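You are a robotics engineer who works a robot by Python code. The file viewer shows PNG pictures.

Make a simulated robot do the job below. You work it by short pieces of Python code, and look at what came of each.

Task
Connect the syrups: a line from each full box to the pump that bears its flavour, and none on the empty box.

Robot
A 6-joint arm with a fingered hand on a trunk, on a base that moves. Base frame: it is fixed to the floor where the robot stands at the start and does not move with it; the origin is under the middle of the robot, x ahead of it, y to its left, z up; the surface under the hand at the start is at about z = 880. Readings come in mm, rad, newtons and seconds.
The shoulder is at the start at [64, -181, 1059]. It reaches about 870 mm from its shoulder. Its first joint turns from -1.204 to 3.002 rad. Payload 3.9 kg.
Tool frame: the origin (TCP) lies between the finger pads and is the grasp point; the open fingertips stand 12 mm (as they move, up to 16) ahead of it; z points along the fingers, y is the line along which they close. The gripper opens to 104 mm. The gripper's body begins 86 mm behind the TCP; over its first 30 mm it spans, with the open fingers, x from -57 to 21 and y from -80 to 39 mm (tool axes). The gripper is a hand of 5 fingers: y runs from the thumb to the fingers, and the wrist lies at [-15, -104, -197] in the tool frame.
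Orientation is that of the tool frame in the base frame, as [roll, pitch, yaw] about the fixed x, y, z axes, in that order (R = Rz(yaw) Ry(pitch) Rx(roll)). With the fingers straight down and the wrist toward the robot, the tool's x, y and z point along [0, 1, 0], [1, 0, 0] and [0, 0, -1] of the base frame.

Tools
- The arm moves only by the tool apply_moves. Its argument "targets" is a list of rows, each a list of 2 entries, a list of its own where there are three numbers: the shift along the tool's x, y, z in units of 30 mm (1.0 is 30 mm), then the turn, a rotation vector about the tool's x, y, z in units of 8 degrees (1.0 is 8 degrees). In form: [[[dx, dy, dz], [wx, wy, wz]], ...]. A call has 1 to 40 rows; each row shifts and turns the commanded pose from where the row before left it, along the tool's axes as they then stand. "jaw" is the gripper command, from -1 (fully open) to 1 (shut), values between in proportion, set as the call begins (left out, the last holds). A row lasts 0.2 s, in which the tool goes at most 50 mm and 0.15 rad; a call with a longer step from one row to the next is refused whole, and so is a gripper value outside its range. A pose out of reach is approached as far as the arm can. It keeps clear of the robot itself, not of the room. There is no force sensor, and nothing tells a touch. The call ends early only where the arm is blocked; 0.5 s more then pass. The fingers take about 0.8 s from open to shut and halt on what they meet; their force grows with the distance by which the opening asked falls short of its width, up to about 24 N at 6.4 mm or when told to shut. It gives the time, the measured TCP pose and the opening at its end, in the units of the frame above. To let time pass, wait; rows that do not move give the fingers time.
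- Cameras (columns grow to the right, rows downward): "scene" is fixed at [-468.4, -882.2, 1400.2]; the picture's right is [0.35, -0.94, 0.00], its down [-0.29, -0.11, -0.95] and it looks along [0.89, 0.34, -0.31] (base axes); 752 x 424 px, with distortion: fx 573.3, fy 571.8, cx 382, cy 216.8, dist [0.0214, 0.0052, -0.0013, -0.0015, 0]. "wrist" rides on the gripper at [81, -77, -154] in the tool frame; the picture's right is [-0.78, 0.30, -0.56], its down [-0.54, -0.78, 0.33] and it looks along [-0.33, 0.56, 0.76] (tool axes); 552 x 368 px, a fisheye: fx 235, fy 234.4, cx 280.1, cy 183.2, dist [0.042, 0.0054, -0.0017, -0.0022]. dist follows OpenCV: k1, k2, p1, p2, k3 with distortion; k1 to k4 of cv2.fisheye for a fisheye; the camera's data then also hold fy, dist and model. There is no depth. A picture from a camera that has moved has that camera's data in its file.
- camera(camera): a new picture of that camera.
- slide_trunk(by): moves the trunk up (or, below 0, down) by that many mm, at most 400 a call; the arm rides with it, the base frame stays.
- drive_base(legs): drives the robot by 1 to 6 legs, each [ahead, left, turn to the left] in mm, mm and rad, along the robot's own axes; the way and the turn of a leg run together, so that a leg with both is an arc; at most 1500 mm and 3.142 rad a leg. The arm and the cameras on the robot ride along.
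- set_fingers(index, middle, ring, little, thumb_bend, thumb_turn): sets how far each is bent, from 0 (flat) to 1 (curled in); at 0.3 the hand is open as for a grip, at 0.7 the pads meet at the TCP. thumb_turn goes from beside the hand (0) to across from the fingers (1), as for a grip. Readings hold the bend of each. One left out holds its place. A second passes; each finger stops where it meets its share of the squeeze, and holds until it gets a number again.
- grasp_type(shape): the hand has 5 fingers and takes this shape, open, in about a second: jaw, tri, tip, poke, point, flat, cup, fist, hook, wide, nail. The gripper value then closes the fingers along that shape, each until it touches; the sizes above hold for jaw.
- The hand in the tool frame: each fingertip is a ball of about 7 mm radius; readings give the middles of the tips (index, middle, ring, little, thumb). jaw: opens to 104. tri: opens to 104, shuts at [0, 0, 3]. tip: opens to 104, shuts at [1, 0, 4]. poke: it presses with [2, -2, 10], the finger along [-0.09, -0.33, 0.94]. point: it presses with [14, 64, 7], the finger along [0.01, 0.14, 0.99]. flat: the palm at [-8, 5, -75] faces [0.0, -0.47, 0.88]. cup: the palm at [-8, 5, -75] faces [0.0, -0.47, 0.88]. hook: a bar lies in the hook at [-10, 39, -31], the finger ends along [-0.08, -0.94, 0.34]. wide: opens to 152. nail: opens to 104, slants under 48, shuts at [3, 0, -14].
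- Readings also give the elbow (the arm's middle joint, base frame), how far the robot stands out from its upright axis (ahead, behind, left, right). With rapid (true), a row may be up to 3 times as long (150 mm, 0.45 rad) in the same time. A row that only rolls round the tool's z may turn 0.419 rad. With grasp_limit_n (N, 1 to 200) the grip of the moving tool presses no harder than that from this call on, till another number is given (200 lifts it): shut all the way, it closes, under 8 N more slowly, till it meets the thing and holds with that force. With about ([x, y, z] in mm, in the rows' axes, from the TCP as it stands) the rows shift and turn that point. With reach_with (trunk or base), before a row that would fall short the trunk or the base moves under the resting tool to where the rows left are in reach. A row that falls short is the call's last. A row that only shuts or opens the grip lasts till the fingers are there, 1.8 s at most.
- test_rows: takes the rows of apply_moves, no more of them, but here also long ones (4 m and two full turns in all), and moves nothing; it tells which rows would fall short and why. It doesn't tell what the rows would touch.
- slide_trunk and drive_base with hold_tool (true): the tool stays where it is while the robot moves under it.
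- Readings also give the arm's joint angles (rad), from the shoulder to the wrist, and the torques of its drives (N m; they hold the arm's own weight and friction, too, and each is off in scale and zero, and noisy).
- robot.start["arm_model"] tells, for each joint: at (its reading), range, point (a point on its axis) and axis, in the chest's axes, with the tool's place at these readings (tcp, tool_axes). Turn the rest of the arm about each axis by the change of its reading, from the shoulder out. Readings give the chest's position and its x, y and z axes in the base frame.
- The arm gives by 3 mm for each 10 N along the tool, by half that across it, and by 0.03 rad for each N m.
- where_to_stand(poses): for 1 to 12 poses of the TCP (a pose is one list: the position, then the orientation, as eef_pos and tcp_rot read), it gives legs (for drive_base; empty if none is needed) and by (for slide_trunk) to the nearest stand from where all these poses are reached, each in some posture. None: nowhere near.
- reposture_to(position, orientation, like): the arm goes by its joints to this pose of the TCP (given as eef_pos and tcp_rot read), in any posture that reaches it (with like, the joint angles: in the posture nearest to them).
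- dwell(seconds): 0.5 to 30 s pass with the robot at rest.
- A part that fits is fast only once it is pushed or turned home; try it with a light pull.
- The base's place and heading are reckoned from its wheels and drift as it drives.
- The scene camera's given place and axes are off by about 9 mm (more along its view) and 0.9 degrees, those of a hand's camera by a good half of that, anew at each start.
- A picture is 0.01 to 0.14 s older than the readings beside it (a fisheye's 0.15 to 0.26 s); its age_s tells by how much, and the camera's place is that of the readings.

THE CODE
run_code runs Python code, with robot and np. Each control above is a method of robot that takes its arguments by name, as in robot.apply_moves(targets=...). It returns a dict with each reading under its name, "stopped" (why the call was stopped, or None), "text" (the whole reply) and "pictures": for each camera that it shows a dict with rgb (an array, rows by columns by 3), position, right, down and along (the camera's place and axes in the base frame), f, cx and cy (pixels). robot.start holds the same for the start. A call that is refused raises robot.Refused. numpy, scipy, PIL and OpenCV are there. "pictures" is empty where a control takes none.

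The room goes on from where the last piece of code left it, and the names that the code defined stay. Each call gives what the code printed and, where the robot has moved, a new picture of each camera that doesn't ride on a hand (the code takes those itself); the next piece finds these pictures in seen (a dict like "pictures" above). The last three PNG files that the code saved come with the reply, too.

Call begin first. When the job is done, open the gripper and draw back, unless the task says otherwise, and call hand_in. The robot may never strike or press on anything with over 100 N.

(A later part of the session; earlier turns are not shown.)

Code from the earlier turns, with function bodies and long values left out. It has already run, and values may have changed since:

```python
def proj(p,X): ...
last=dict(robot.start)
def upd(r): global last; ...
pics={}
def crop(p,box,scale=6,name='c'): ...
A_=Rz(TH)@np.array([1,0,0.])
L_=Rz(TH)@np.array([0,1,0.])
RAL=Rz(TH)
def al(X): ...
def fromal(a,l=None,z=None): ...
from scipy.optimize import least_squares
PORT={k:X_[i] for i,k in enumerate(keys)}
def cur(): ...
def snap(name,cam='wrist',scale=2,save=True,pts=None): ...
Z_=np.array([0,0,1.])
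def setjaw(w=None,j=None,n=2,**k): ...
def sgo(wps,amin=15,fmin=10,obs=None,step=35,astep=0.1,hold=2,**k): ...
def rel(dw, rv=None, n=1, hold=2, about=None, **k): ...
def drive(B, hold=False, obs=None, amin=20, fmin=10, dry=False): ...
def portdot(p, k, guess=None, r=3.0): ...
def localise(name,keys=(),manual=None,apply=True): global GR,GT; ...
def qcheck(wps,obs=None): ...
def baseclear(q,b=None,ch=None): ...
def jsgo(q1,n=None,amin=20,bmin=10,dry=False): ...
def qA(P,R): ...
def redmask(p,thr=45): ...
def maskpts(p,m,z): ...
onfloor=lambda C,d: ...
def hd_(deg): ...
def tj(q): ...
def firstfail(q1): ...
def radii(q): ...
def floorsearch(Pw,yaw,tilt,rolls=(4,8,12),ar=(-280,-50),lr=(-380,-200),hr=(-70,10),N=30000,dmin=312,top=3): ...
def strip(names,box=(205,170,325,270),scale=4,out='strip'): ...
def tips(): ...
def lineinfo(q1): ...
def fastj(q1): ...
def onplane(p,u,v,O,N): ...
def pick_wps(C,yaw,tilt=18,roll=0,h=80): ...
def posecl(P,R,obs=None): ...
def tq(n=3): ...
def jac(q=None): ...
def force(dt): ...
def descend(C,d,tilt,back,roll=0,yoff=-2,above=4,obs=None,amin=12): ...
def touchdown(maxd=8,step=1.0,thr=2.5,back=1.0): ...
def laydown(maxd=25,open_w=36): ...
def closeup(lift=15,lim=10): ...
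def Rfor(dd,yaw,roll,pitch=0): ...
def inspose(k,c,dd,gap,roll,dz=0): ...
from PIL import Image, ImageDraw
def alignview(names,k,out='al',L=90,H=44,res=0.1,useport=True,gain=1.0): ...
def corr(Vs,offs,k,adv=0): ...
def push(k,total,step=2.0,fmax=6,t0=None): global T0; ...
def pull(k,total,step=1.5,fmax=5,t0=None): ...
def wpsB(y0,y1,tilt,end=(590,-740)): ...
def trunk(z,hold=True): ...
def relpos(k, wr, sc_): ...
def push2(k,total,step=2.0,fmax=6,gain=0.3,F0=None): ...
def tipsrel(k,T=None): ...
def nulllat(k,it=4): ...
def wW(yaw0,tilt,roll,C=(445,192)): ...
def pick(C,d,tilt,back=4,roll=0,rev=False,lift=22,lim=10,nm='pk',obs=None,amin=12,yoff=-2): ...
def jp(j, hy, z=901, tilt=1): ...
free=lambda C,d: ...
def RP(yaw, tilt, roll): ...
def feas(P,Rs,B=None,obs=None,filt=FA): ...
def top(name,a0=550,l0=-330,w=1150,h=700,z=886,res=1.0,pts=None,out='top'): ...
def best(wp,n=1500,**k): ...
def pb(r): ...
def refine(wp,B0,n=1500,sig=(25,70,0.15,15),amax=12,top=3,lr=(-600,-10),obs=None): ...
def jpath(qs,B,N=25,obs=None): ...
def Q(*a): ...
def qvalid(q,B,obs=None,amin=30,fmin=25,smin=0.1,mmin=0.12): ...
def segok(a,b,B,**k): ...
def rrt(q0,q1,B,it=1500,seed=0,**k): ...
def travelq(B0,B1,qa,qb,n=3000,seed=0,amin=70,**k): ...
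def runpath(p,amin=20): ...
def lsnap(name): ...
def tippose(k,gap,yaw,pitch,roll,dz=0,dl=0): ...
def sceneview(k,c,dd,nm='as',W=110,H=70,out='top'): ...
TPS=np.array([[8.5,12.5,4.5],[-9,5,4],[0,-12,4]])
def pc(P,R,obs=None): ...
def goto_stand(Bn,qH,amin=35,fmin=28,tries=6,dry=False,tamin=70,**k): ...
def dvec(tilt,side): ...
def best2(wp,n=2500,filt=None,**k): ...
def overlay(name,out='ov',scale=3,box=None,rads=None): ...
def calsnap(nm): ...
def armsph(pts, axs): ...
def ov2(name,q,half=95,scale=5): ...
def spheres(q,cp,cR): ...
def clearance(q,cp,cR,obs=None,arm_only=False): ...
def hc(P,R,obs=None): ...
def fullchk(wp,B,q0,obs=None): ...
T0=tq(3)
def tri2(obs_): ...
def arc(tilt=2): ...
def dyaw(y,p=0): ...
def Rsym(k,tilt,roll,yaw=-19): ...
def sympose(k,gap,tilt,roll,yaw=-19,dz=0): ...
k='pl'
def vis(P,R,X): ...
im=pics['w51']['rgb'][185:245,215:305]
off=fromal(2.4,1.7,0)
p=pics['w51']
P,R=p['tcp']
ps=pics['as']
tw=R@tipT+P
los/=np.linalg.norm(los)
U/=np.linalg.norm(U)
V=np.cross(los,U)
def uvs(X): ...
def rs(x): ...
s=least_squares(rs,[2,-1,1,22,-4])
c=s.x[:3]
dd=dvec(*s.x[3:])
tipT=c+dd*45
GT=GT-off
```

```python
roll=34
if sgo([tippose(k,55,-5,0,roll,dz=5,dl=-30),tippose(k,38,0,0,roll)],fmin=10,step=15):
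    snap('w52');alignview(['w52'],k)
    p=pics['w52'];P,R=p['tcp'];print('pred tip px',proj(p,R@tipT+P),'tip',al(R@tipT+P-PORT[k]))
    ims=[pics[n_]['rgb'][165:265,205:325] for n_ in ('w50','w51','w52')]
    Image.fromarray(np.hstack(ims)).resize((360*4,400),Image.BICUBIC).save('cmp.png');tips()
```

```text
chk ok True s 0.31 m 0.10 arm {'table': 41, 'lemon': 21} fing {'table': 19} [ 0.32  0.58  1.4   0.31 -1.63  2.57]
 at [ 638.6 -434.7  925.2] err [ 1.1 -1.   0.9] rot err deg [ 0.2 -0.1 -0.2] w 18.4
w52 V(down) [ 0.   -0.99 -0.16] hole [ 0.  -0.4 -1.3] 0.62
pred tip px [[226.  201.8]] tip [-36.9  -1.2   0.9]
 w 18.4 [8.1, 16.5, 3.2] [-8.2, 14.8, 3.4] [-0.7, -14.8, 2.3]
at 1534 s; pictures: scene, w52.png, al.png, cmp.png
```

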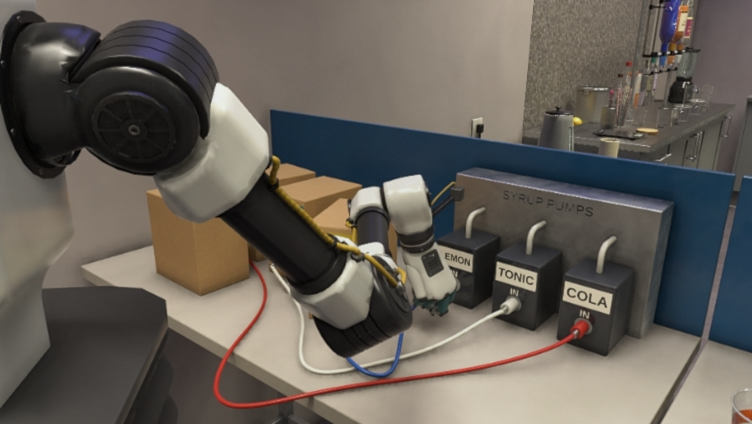

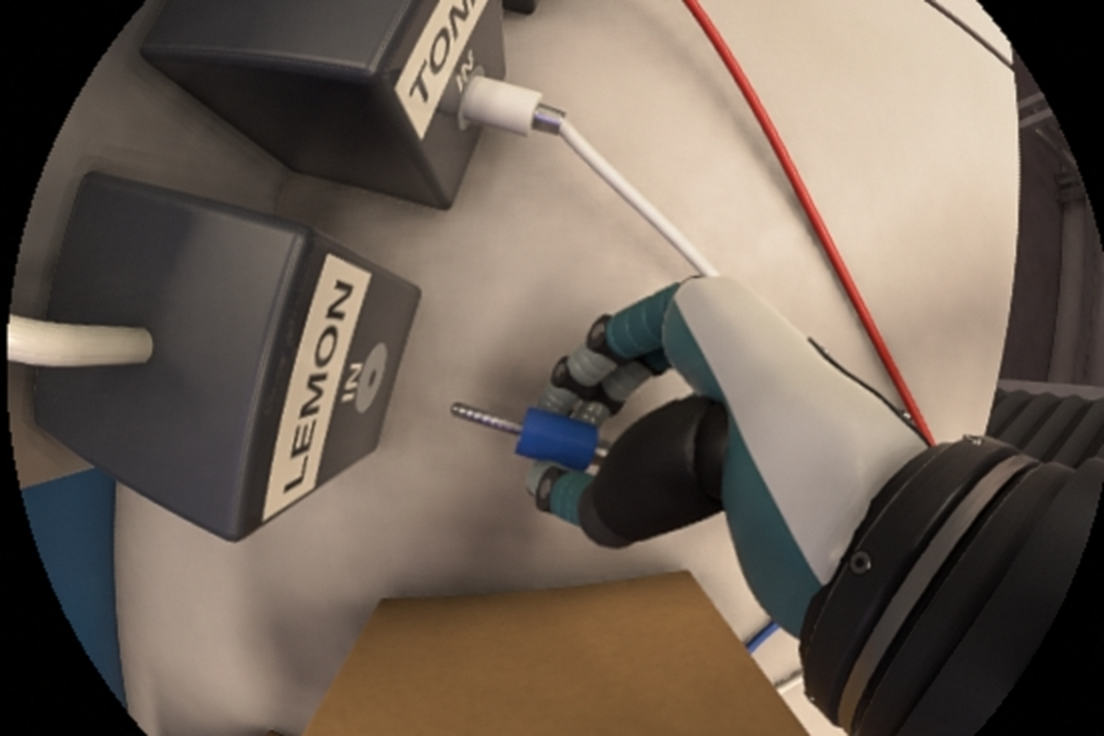

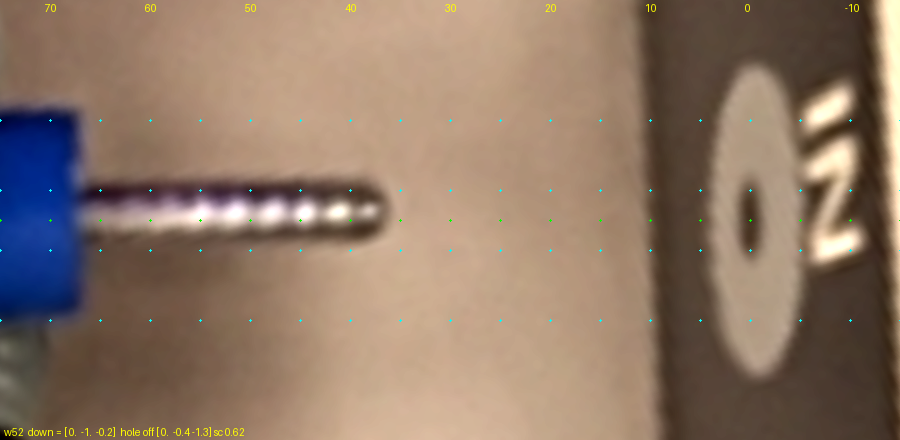

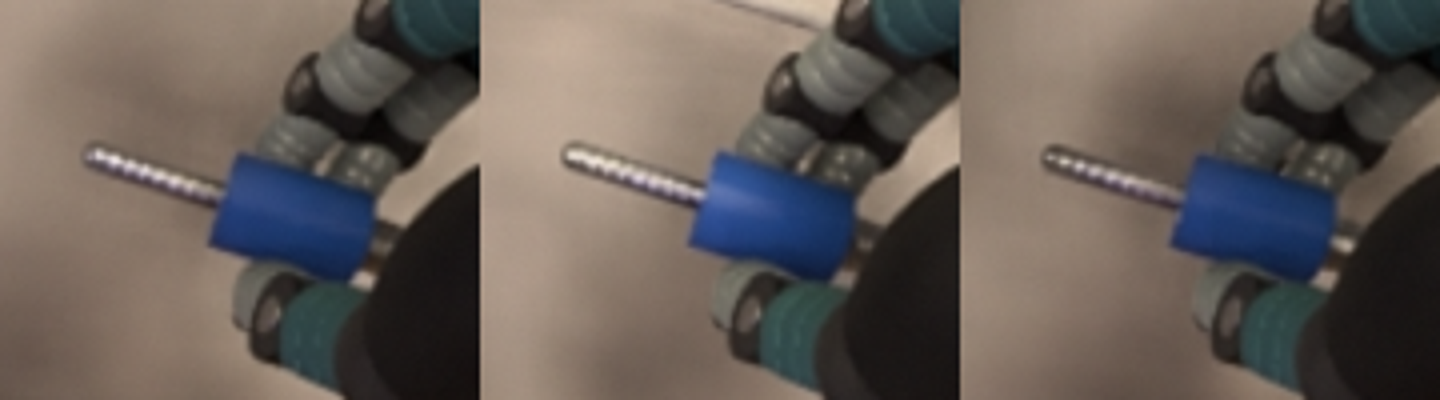

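```python
rel(fromal(29,-0.7,0)-fromal(0,0,0),n=3)
snap('w53',save=False);alignview(['w53'],k,useport=False,L=60)
push(k,24,fmax=5)
snap('w54');tips()
```

```text
w53 V(down) [ 0.   -0.99 -0.17] hole [0. 0. 0.] 1
  push 2.0 F(axial,left,up) [ 0.4  0.2 -0.6] tcp-port [-53.4   0.1  -2.8] w 18.8
  push 4.0 F(axial,left,up) [ 0.7 -0.2 -0.9] tcp-port [-52.8   0.1  -3.2] w 18.8
  push 6.0 F(axial,left,up) [ 0.6 -0.1 -0.8] tcp-port [-50.    0.5  -3.1] w 18.8
  push 8.0 F(axial,left,up) [-0.   0.  -0.2] tcp-port [-48.4   0.1  -2.5] w 18.8
  push 10.0 F(axial,left,up) [ 0.4 -0.3 -1.1] tcp-port [-45.    0.6  -1.7] w 18.8
  push 12.0 F(axial,left,up) [ 0.3 -0.2 -1. ] tcp-port [-43.4   1.   -2.1] w 18.8
  push 14.0 F(axial,left,up) [ 0.3 -0.2 -1.1] tcp-port [-41.7   0.7  -2.5] w 18.8
  push 16.0 F(axial,left,up) [ 0.3 -0.2 -1.4] tcp-port [-40.    0.3   0. ] w 18.9
  push 18.0 F(axial,left,up) [-0.8  0.2 -1.4] tcp-port [-37.9  -0.2  -2.2] w 18.9
  push 20.0 F(axial,left,up) [-1.8  0.2 -2.1] tcp-port [-37.2  -0.3  -2.6] w 17.7
  push 22.0 F(axial,left,up) [-2.8  0.6 -3.3] tcp-port [-36.9  -0.1  -1.7] w 17.8
  push 24.0 F(axial,left,up) [-4.1  1.  -3.5] tcp-port [-35.9  -1.6  -3.1] w 17.9
 w 17.9 [8.4, 14.8, 3.7] [-8.2, 14.8, 3.4] [-1.2, -14.1, 2.0]
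at 1548 s; pictures: scene, al.png, w54.png
```

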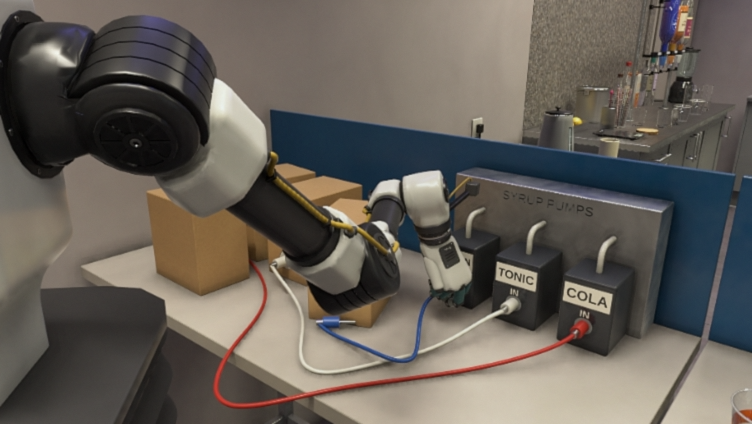

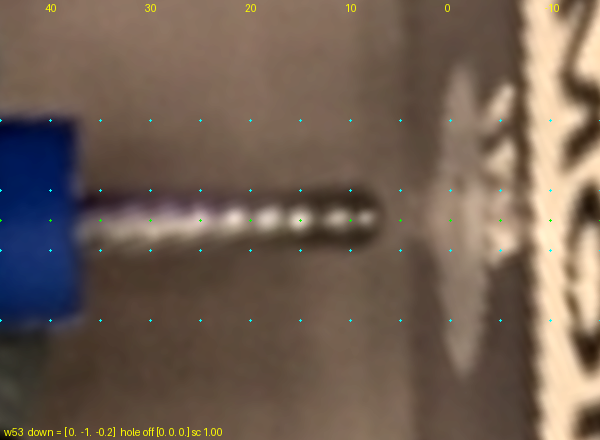

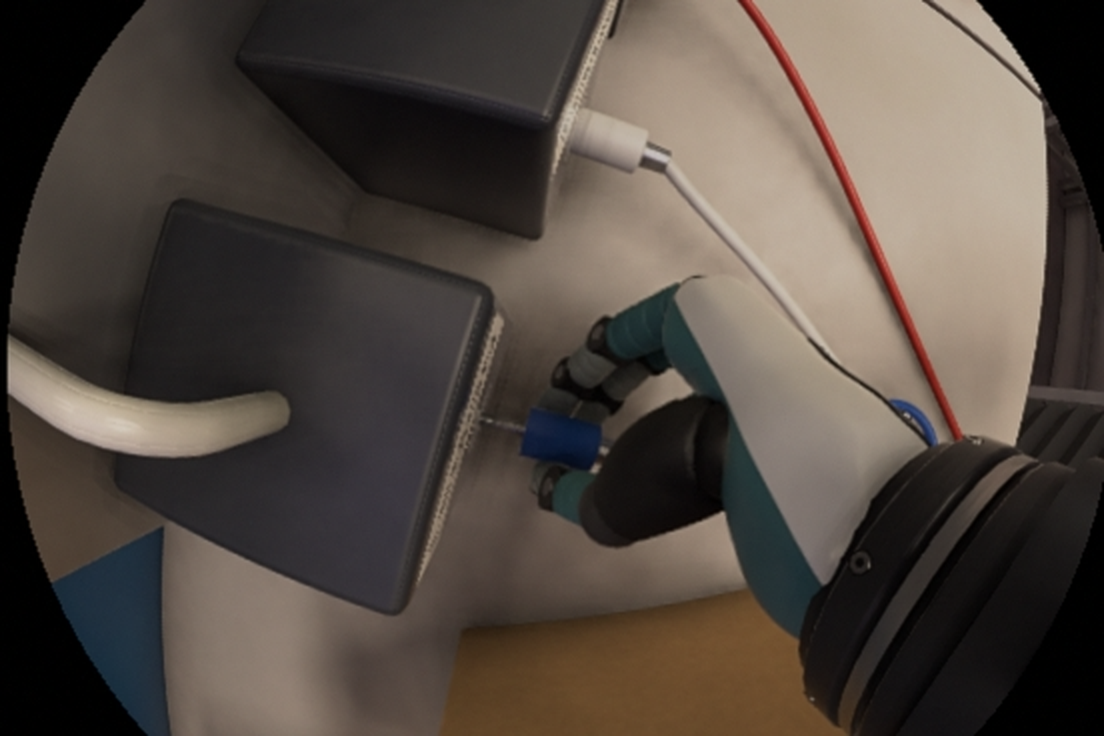

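```python
setjaw(j=1,n=2,grasp_limit_n=16)
F=nulllat(k)
push2(k,16,step=1.5,fmax=8.5,F0=F)
snap('w55');alignview(['w55'],k,useport=False,L=70);tips();print(tipsrel(k))
```

```text
jaw w 16.5 [8.4, 14.8, 3.7] [-7.7, 13.8, 2.8] [-1.2, -12.8, 2.6]
   F [-4.5  1.4 -3.3]
   F [-4.4  1.6 -2.3]
   F [-3.2  0.9 -1.6]
   F [-1.6  0.3 -1. ]
  push 1.5 F [-1.3 -0.2 -1.8] tcp-port [-31.6   1.9  -5.2] w 15.4
  push 3.0 F [-1.5 -0.1 -1.1] tcp-port [-29.8   1.7  -5.2] w 14.5
  push 4.5 F [-1.4 -0.4 -1.8] tcp-port [-29.5   2.6  -5.2] w 14.5
  push 6.0 F [-1.3  3.2 -4.1] tcp-port [-26.8   4.1  -8.6] w 10.3
  push 7.5 F [-3.3  2.6 -4. ] tcp-port [-27.    5.4  -8.7] w 10.4
  push 9.0 F [-3.6  2.6 -4.7] tcp-port [-24.9   5.2 -11.2] w 9.6
  push 10.5 F [-3.1  2.6 -5.8] tcp-port [-24.2   7.5 -10.5] w 10.4
  push 12.0 F [-3.2  2.7 -5.7] tcp-port [-22.2   7.2 -11. ] w 9.4
  push 13.5 F [-2.5  2.8 -6.9] tcp-port [-20.1   9.  -13.1] w 8.9
  push 15.0 F [-3.   2.3 -8.7] tcp-port [-20.2   9.2 -15.1] w 6.4
  push 16.5 F [-4.2  1.7 -7.1] tcp-port [-18.2   8.9 -14.4] w 6.0
w55 V(down) [ 0.   -0.99 -0.13] hole [0. 0. 0.] 1
 w 6.0 [7.6, 8.0, 3.7] [-8.3, 3.9, 1.2] [-1.4, -4.5, 1.2]
[[-10.6   2.  -19.9]
 [-25.8   8.7 -19.6]
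 [-18.6  13.6 -13.2]]
at 1568 s; pictures: scene, w55.png, al.png
```

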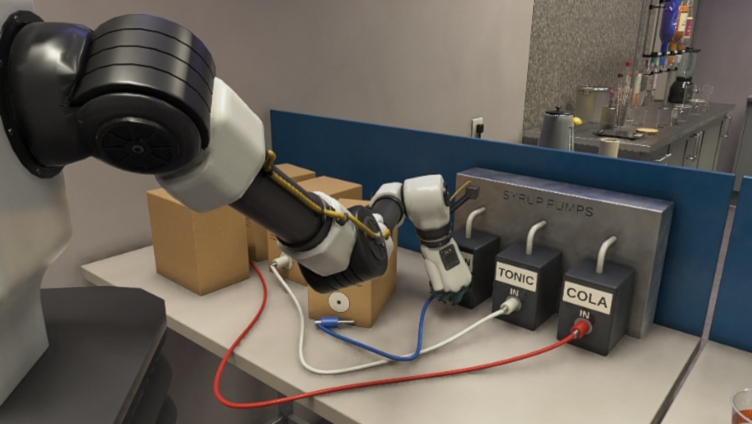

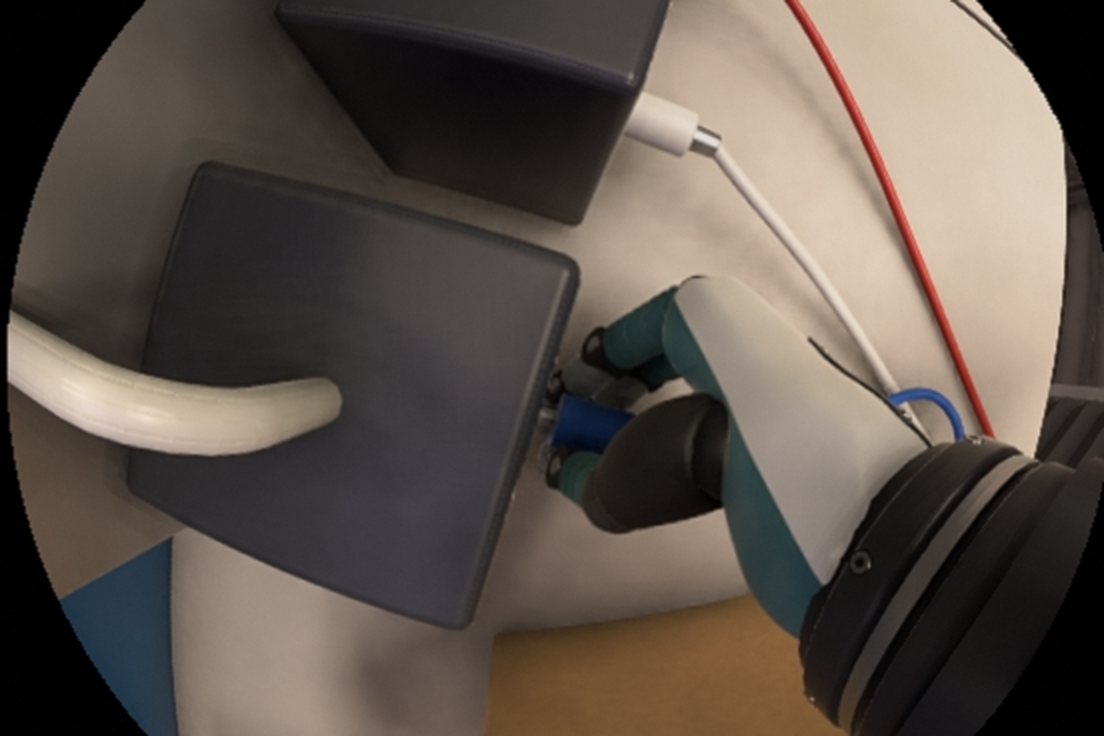

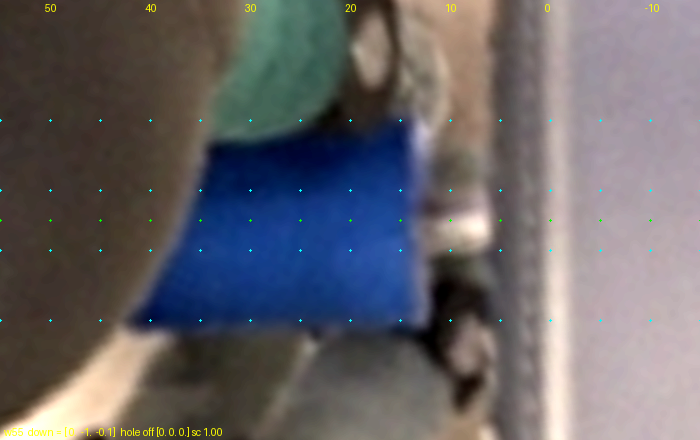

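```python
setjaw(16,n=2,grasp_limit_n=10);setjaw(26,n=2);print(force(tq(2)-T0).round(1))
P,R=cur();rel(-R[:,2]*14-A_*4,n=2);print((RAL.T@force(tq(2)-T0)).round(1))
setjaw(42,n=2)
rel(-A_*26+Z_*6,n=3);print((RAL.T@force(tq(2)-T0)).round(1),tipsrel(k))
snap('w56');alignview(['w56'],k,useport=False,L=90)
```

```text
jaw w 17.6 [9.3, 16.2, 3.8] [-7.9, 14.9, 3.6] [0.2, -15.8, 2.6]
 jaw w 26.0 [9.1, 20.5, 5.1] [-7.6, 20.1, 4.8] [0.1, -21.2, 2.8]
[ 1.2 -1.5 -0.7]
[ 0.9 -0.1 -1.5]
 jaw w 44.1 [9.1, 29.2, 3.5] [-7.9, 28.9, 3.9] [0.0, -29.9, 2.7]
[ 0.9 -0.  -1. ] [[-43.5 -23.5 -11.9]
 [-59.  -18.3 -16.5]
 [-46.8  27.4  19.4]]
w56 V(down) [ 0.   -0.99 -0.16] hole [0. 0. 0.] 1
at 1575 s; pictures: scene, w56.png, al.png
```

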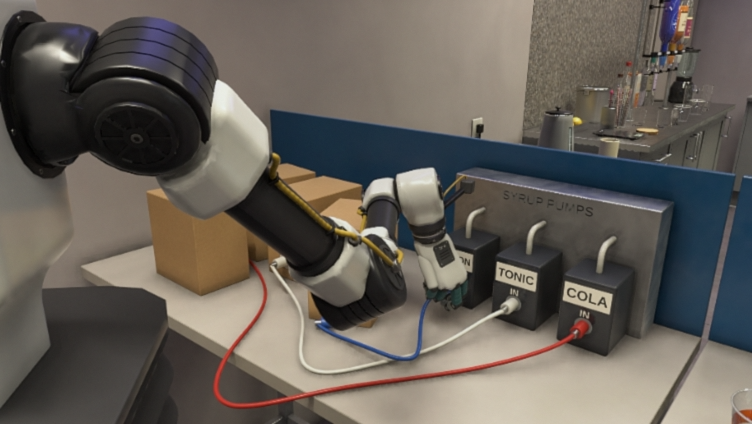

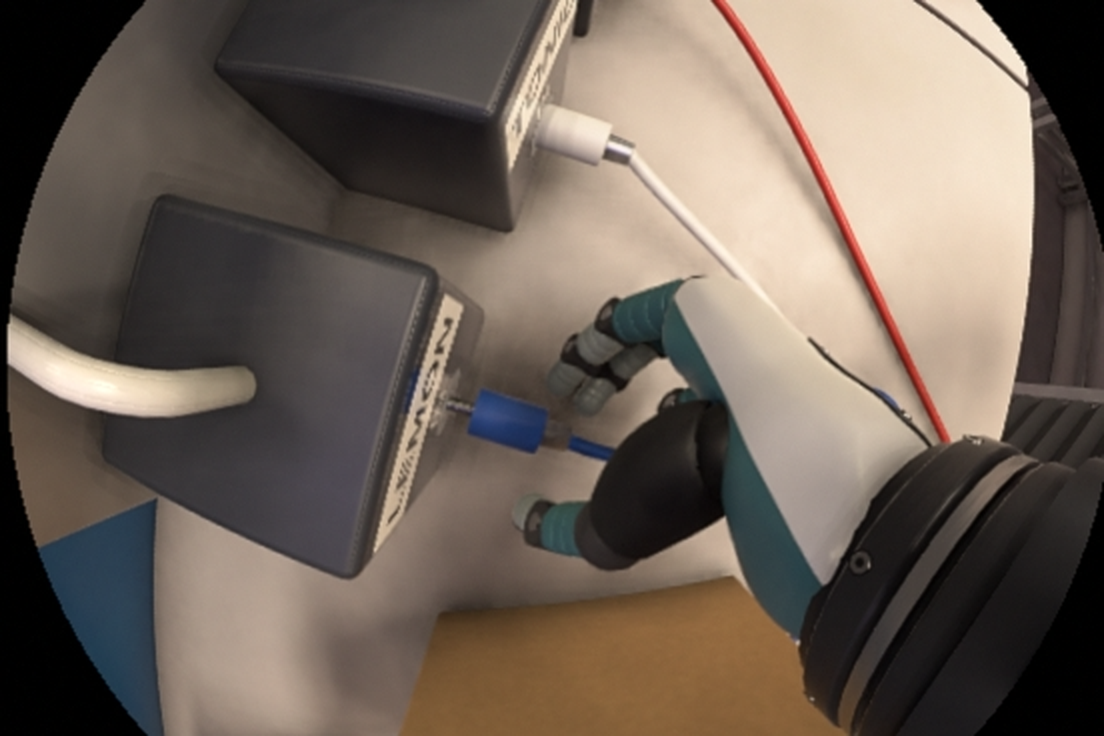

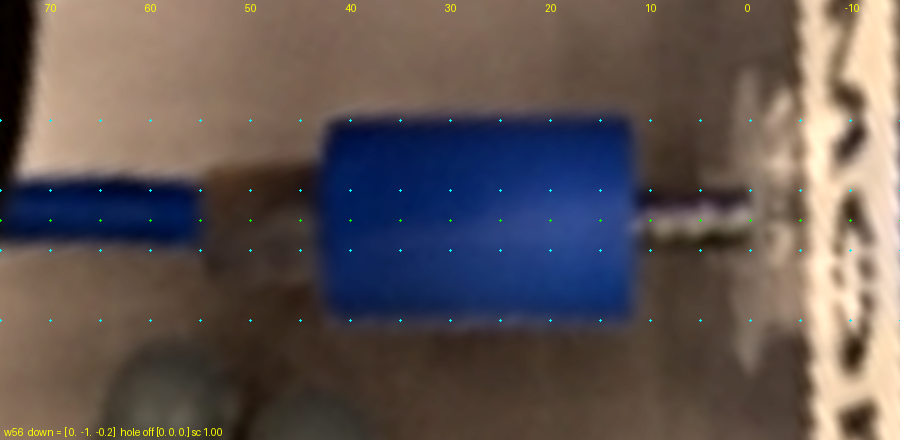

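```python
for roll_ in (28,33,38):
    P,R=sympose(k,50,20,roll_,dz=-1);print(roll_,hc(P,R),hc(*sympose(k,36,20,roll_)))
P,R=sympose(k,50,20,33,dz=-1)
if sgo([(P,R)],fmin=5,amin=15,step=10):
    print(tipsrel(k,TPS));snap('w57');alignview(['w57'],k,useport=False,L=90)
```

```text
28 (38.206407189086974, 'tubes', 20) (28.48192512898391, 'tubes', 20)
33 (36.60963121969269, 'tubes', 20) (26.518172586032655, 'tubes', 20)
38 (34.35253328973282, 'tubes', 20) (23.68883190716444, 'tubes', 20)
 chk ok True s 0.24 m 0.30 arm {'table': 48, 'lemon': 25, 'pumps': 44, 'tubes': 40} fing {'table': 18, 'pumps': 36} [ 0.61  0.54  1.02  0.28 -1.71  2.57]
 at [ 667.8 -435.   929.5] err [ 0.1 -0.4 -0.4] rot err deg [-0.  -0.1 -0. ] w 44.1
[[-50.1 -12.   -7. ]
 [-63.4   1.5  -4.9]
 [-49.9  11.    5. ]]
w57 V(down) [ 0.   -0.98 -0.19] hole [0. 0. 0.] 1
at 1576 s; pictures: scene, w57.png, al.png
```

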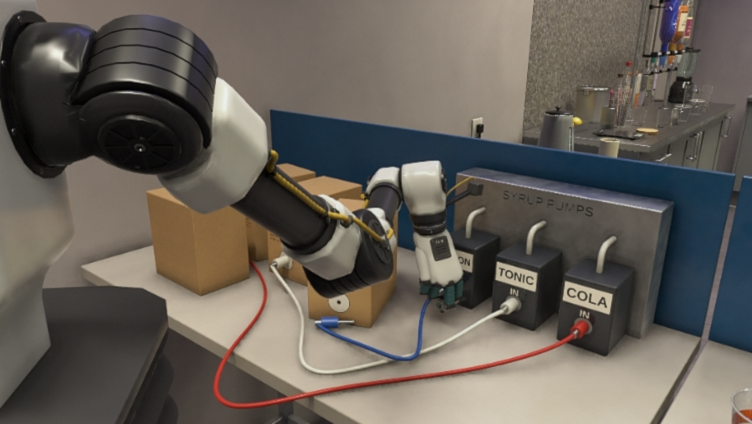

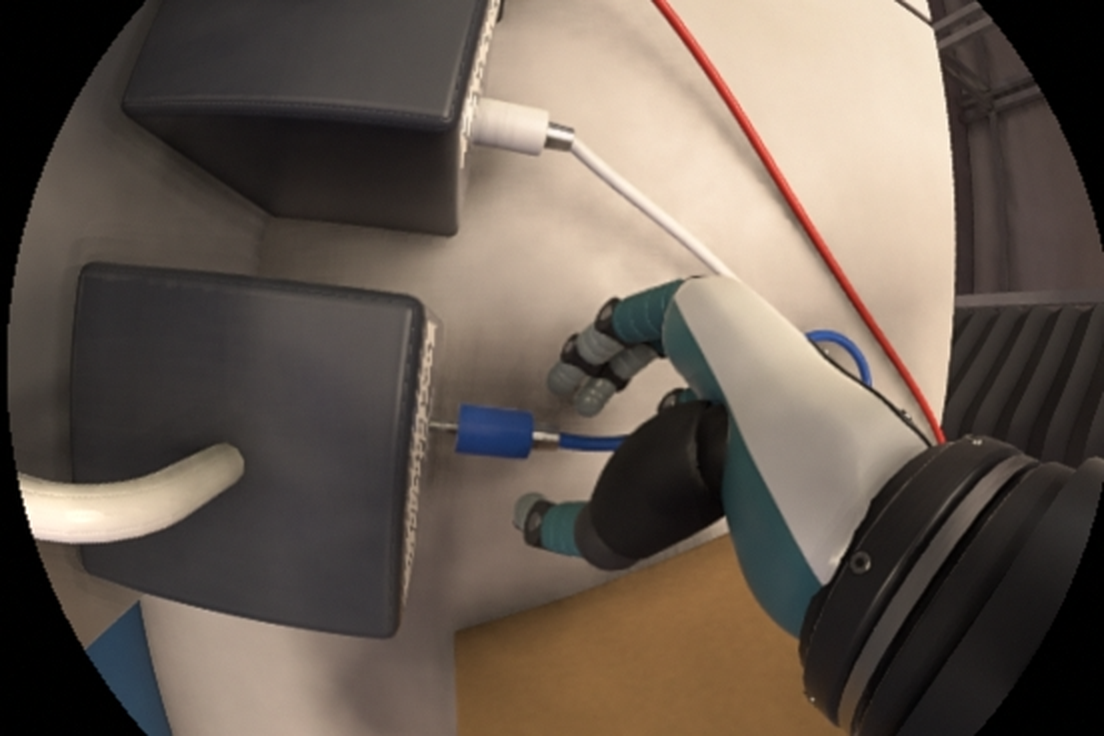

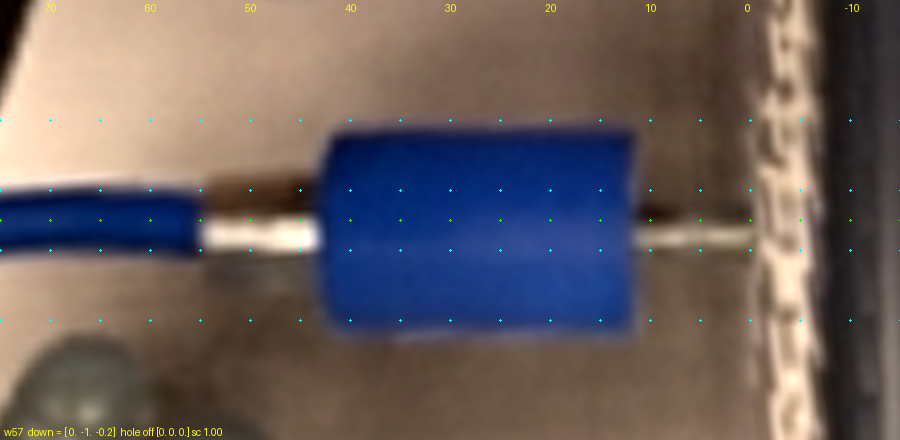

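```python
setjaw(42,n=1,grasp_limit_n=20)
rel(-L_*0.5,hold=1)
T0=tq(3)
r=upd(robot.set_fingers(index=0.78,thumb_bend=0.8));print(r['fingertips']);print(tipsrel(k))
F=nulllat(k,it=3)
snap('w58');alignview(['w58'],k,useport=False,L=90)
```

```text
jaw w 44.1 [9.1, 29.2, 3.5] [-7.9, 28.9, 3.9] [0.0, -29.9, 2.7]
[[7.2, 13.3, 1.1], [-7.9, 28.9, 3.9], [-24.8, -7.2, -55.8], [-36.1, -8.0, -61.3], [2.6, -3.2, 1.0]]
[[-50.2 -12.4  -2.8]
 [-67.6 -16.9 -15.2]
 [-49.    2.6   5.2]]
   F [0.  3.5 5.2]
   F [0.3 1.7 4.3]
   F [0.5 0.4 4.6]
w58 V(down) [ 0.   -0.98 -0.18] hole [0. 0. 0.] 1
at 1584 s; pictures: scene, w58.png, al.png
```

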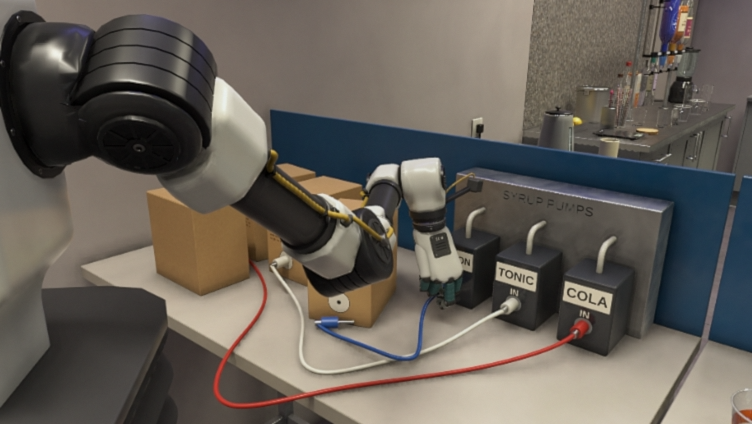

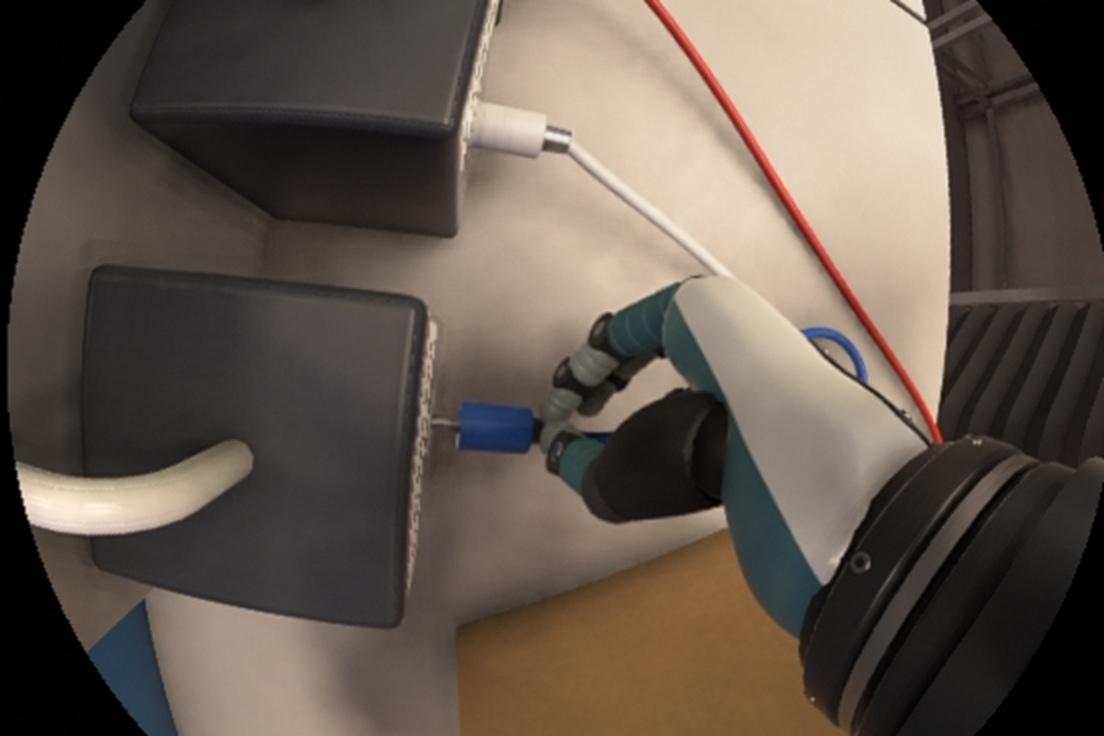

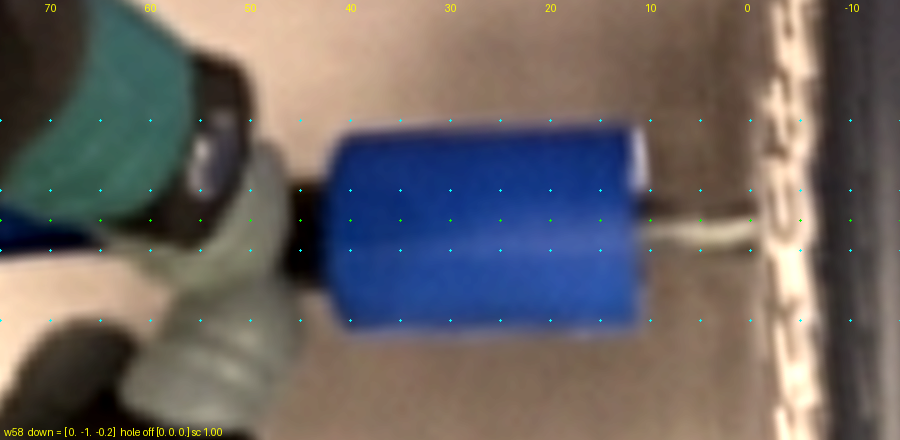

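```python
setjaw(36,n=3,grasp_limit_n=20)
P,R=sympose(k,50,20,33,dz=-1);P=P+R[:,2]*5-L_*0.5
print(tipsrel(k))
if sgo([(P,R)],fmin=5,amin=15,step=5):
    T0=tq(3)
    r=upd(robot.set_fingers(index=0.75,thumb_bend=0.75));print(r['fingertips']);print(tipsrel(k))
    print((RAL.T@force(tq(3)-T0)).round(1))
    snap('w58');alignview(['w58'],k,useport=False,L=90)
```

```text
jaw w 37.5 [7.8, 25.1, 4.6] [-8.6, 27.0, 3.5] [-0.9, -25.8, 3.5]
[[-54.7 -19.6  -9.4]
 [-70.2 -14.3 -11.5]
 [-46.2  24.3  16.6]]
 chk ok True s 0.23 m 0.29 arm {'table': 47, 'lemon': 32, 'pumps': 42, 'tubes': 35} fing {'table': 15, 'pumps': 37} [ 0.62  0.53  0.98  0.27 -1.69  2.56]
 at [ 669.8 -433.1  925.3] err [ 0.5 -0.  -0.3] rot err deg [-0.  -0.2 -0.1] w 37.8
[[6.7, 16.3, 2.8], [-8.6, 27.0, 3.5], [-24.8, -7.2, -55.8], [-36.1, -8.0, -61.3], [1.4, -4.1, 2.3]]
[[-50.8 -11.4 -10.3]
 [-67.6 -12.8 -18.4]
 [-49.1   6.9   0.1]]
[-0.5  3.4  3.9]
w58 V(down) [ 0.   -0.98 -0.18] hole [0. 0. 0.] 1
at 1589 s; pictures: scene, w58.png, al.png
```

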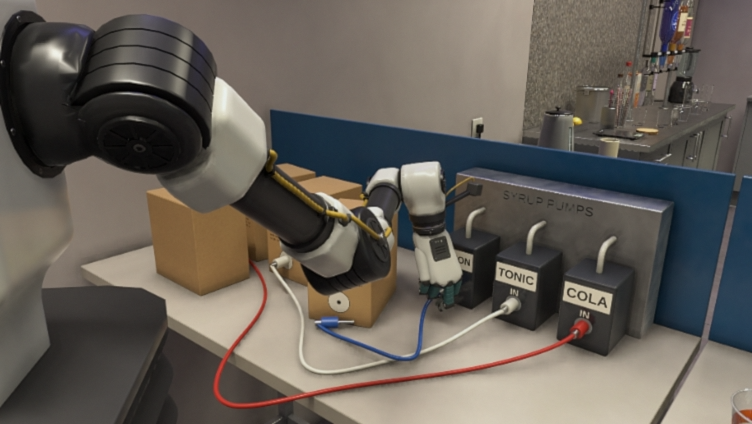

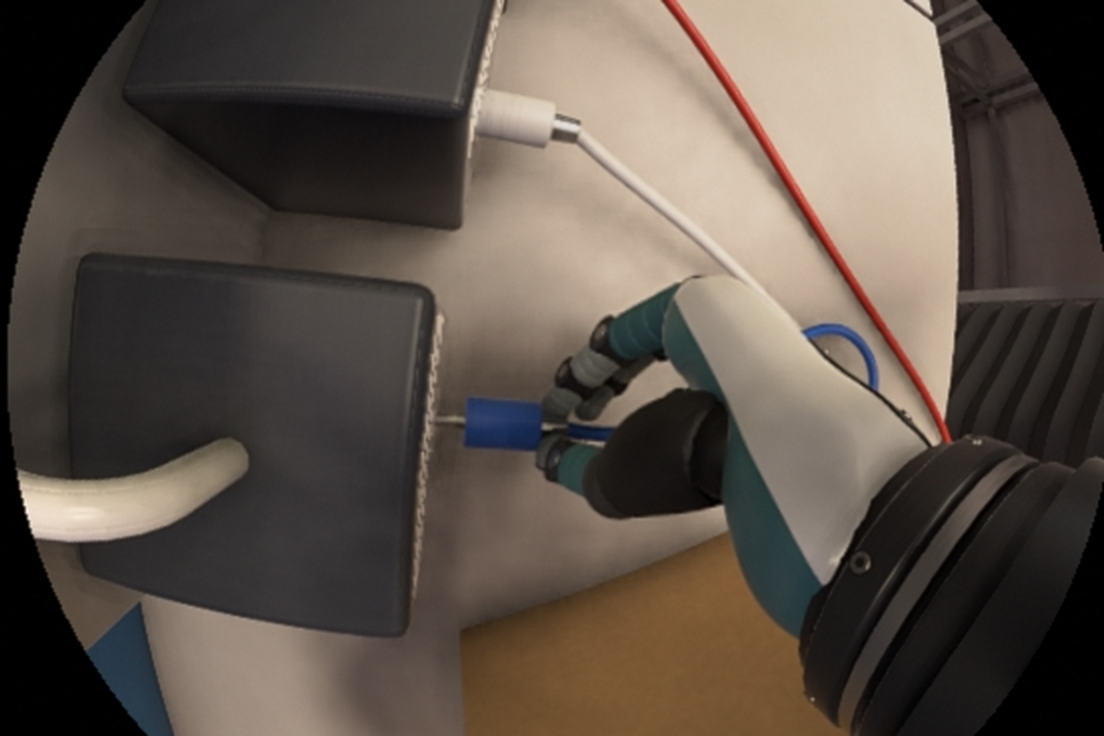

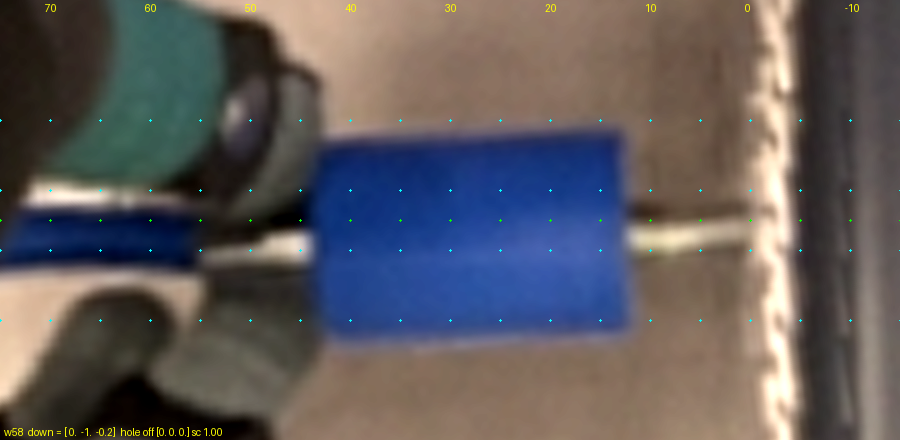

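```python
for i in range(4):
    P,R=cur();Ft=R.T@force(tq(3)-T0);print(Ft.round(1),last['fingertips'][0],last['fingertips'][4])
    if abs(Ft[1])<1.2:break
    rel(R[:,1]*np.clip(Ft[1]*0.4,-1.5,1.5),hold=1)
print(tipsrel(k))
snap('w58',save=False);alignview(['w58'],k,useport=False,L=90)
```

```text
[-1.4 -4.5 -1.9] [6.7, 16.3, 2.8] [-0.6, -3.1, 1.5]
[-1.6 -3.8 -1.4] [6.7, 16.3, 2.8] [-0.6, -3.1, 1.5]
[-0.6 -2.4 -1.3] [7.2, 17.0, 2.8] [-0.1, -1.4, 2.1]
[-0.3 -2.6 -0.9] [7.2, 17.0, 2.8] [-0.1, -1.4, 2.1]
[[-49.5 -11.2  -9.5]
 [-66.6 -11.8 -17.1]
 [-50.2   6.3  -0.3]]
w58 V(down) [ 0.   -0.99 -0.16] hole [0. 0. 0.] 1
at 1595 s; pictures: scene, al.png
```

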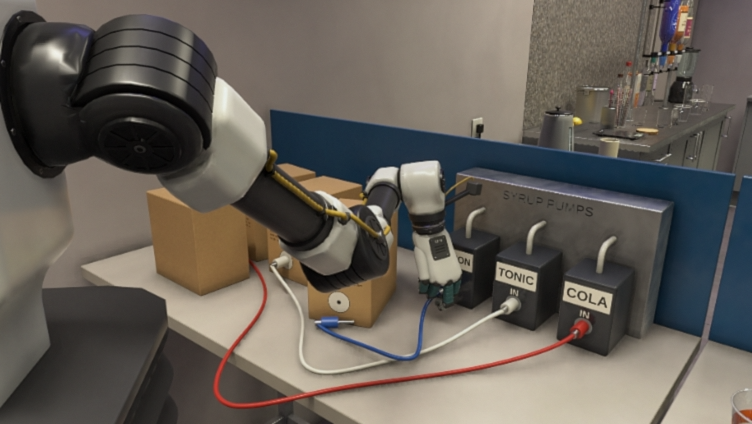

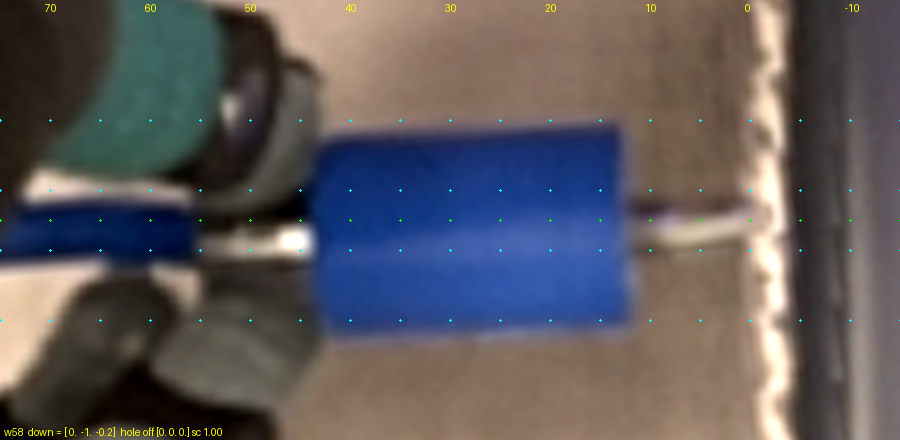

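```python
P,R=cur();rel(-R[:,1]*1.5,hold=1);F=RAL.T@force(tq(3)-T0);print(F.round(1))
push2(k,15,step=1.5,fmax=15,gain=0.25,F0=F)
print(tipsrel(k));snap('w59');alignview(['w59'],k,useport=False,L=90)
```

```text
[ 0.5 -0.5 -0.9]
  push 1.5 F [-1.3  0.2 -1. ] tcp-port [-50.1   6.8   1.9] w 5.2
  push 3.0 F [-0.9  1.4 -1.3] tcp-port [-49.    7.6   1.7] w 5.2
  push 4.5 F [-2.3  2.2 -1.3] tcp-port [-48.5   7.3   1.6] w 5.3
  push 6.0 F [-3.6  1.7 -1.6] tcp-port [-47.2   8.2   0.5] w 4.6
  push 7.5 F [-4.6  1.2 -1.8] tcp-port [-47.3   7.8  -0.4] w 4.5
  push 9.0 F [-6.   0.7 -4.1] tcp-port [-45.9   8.6  -1.1] w 2.8
  push 10.5 F [-7.4  1.5 -3.4] tcp-port [-45.7   8.6  -1.5] w 3.1
  push 12.0 F [-9.2  2.1 -2.4] tcp-port [-44.4   7.6  -2.6] w 2.7
  push 13.5 F [-6.5  0.8 -4.7] tcp-port [-40.5   9.3  -3.9] w 0.5
  push 15.0 F [-7.9  3.1 -2.9] tcp-port [-40.1   9.4  -3.4] w 0.2
[[-37.9  -3.2 -11.9]
 [-55.6  -6.7 -21.2]
 [-38.5   7.4  -2.3]]
w59 V(down) [ 0.   -0.99 -0.15] hole [0. 0. 0.] 1
at 1609 s; pictures: scene, w59.png, al.png
```

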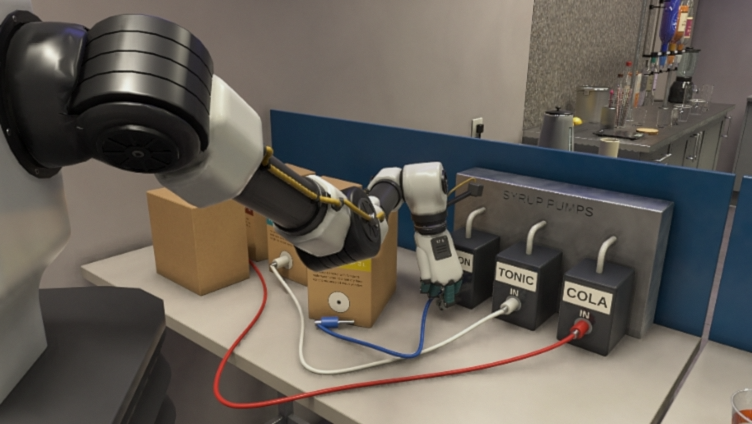

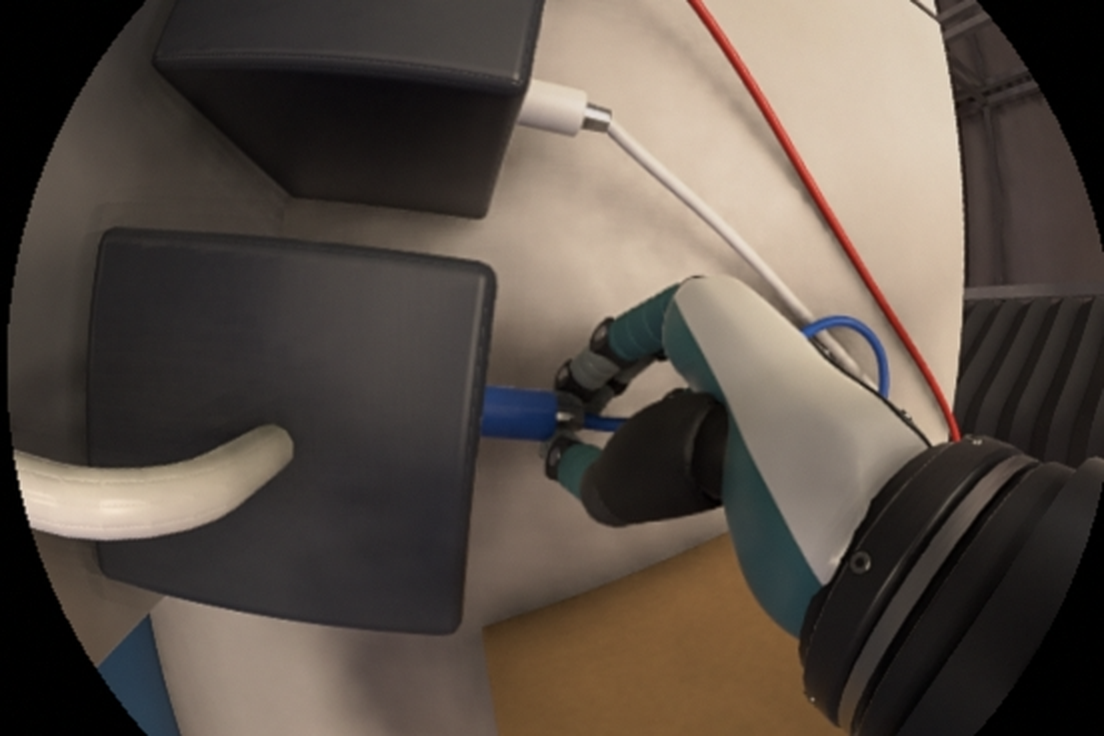

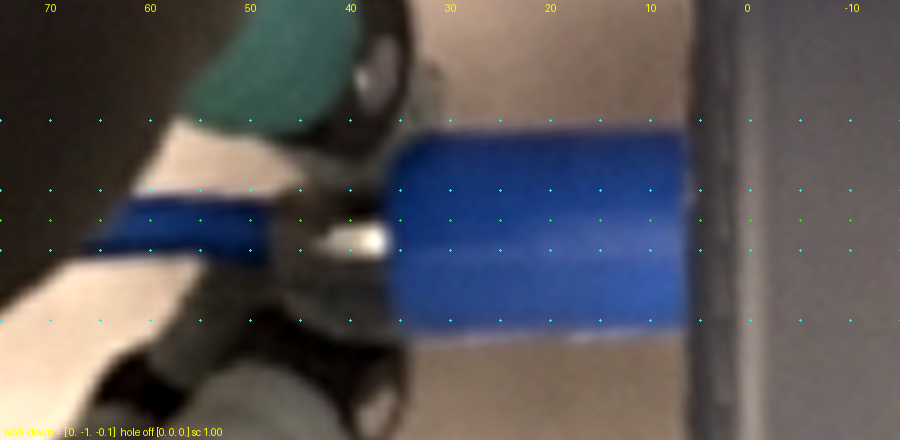

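```python
rel(-A_*4,hold=1)
setjaw(34,n=3,grasp_limit_n=24)
P,R=sympose(k,44.5,20,33,dz=-1);P=P+R[:,2]*1.5-L_*1.0
if sgo([(P,R)],fmin=5,amin=15,step=5):
    snap('w60',save=False)
    T0=tq(3)
    setjaw(18,n=2);setjaw(10,n=3);print(tipsrel(k));print((RAL.T@force(tq(3)-T0)).round(1))
    snap('w61');alignview(['w60','w61'],k,useport=False,L=90)
```

```text
jaw w 36.0 [9.4, 25.6, 3.5] [-8.3, 25.6, 4.0] [0.3, -26.5, 2.4]
 chk ok True s 0.20 m 0.33 arm {'table': 48, 'lemon': 32, 'pumps': 30, 'tubes': 26} fing {'table': 15, 'pumps': 23} [ 0.64  0.53  0.96  0.26 -1.68  2.54]
 at [ 673.2 -434.6  927.8] err [-0.6  0.4 -0.8] rot err deg [-0.   0.1  0.3] w 36.0
 jaw w 16.8 [9.5, 14.3, 4.3] [-8.6, 15.9, 3.7] [-0.6, -15.8, 3.3]
 jaw w 10.4 [7.9, 12.1, 4.3] [-9.6, 11.1, 3.5] [1.6, -8.7, 1.8]
[[-45.2 -11.2  -8.3]
 [-60.8  -3.1  -9.2]
 [-44.9   7.    3.7]]
[-0.7 -1.1 -0.9]
w60 V(down) [ 0.   -0.98 -0.2 ] hole [0. 0. 0.] 1
w61 V(down) [ 0.   -0.98 -0.2 ] hole [0. 0. 0.] 1
at 1618 s; pictures: scene, w61.png, al.png
```

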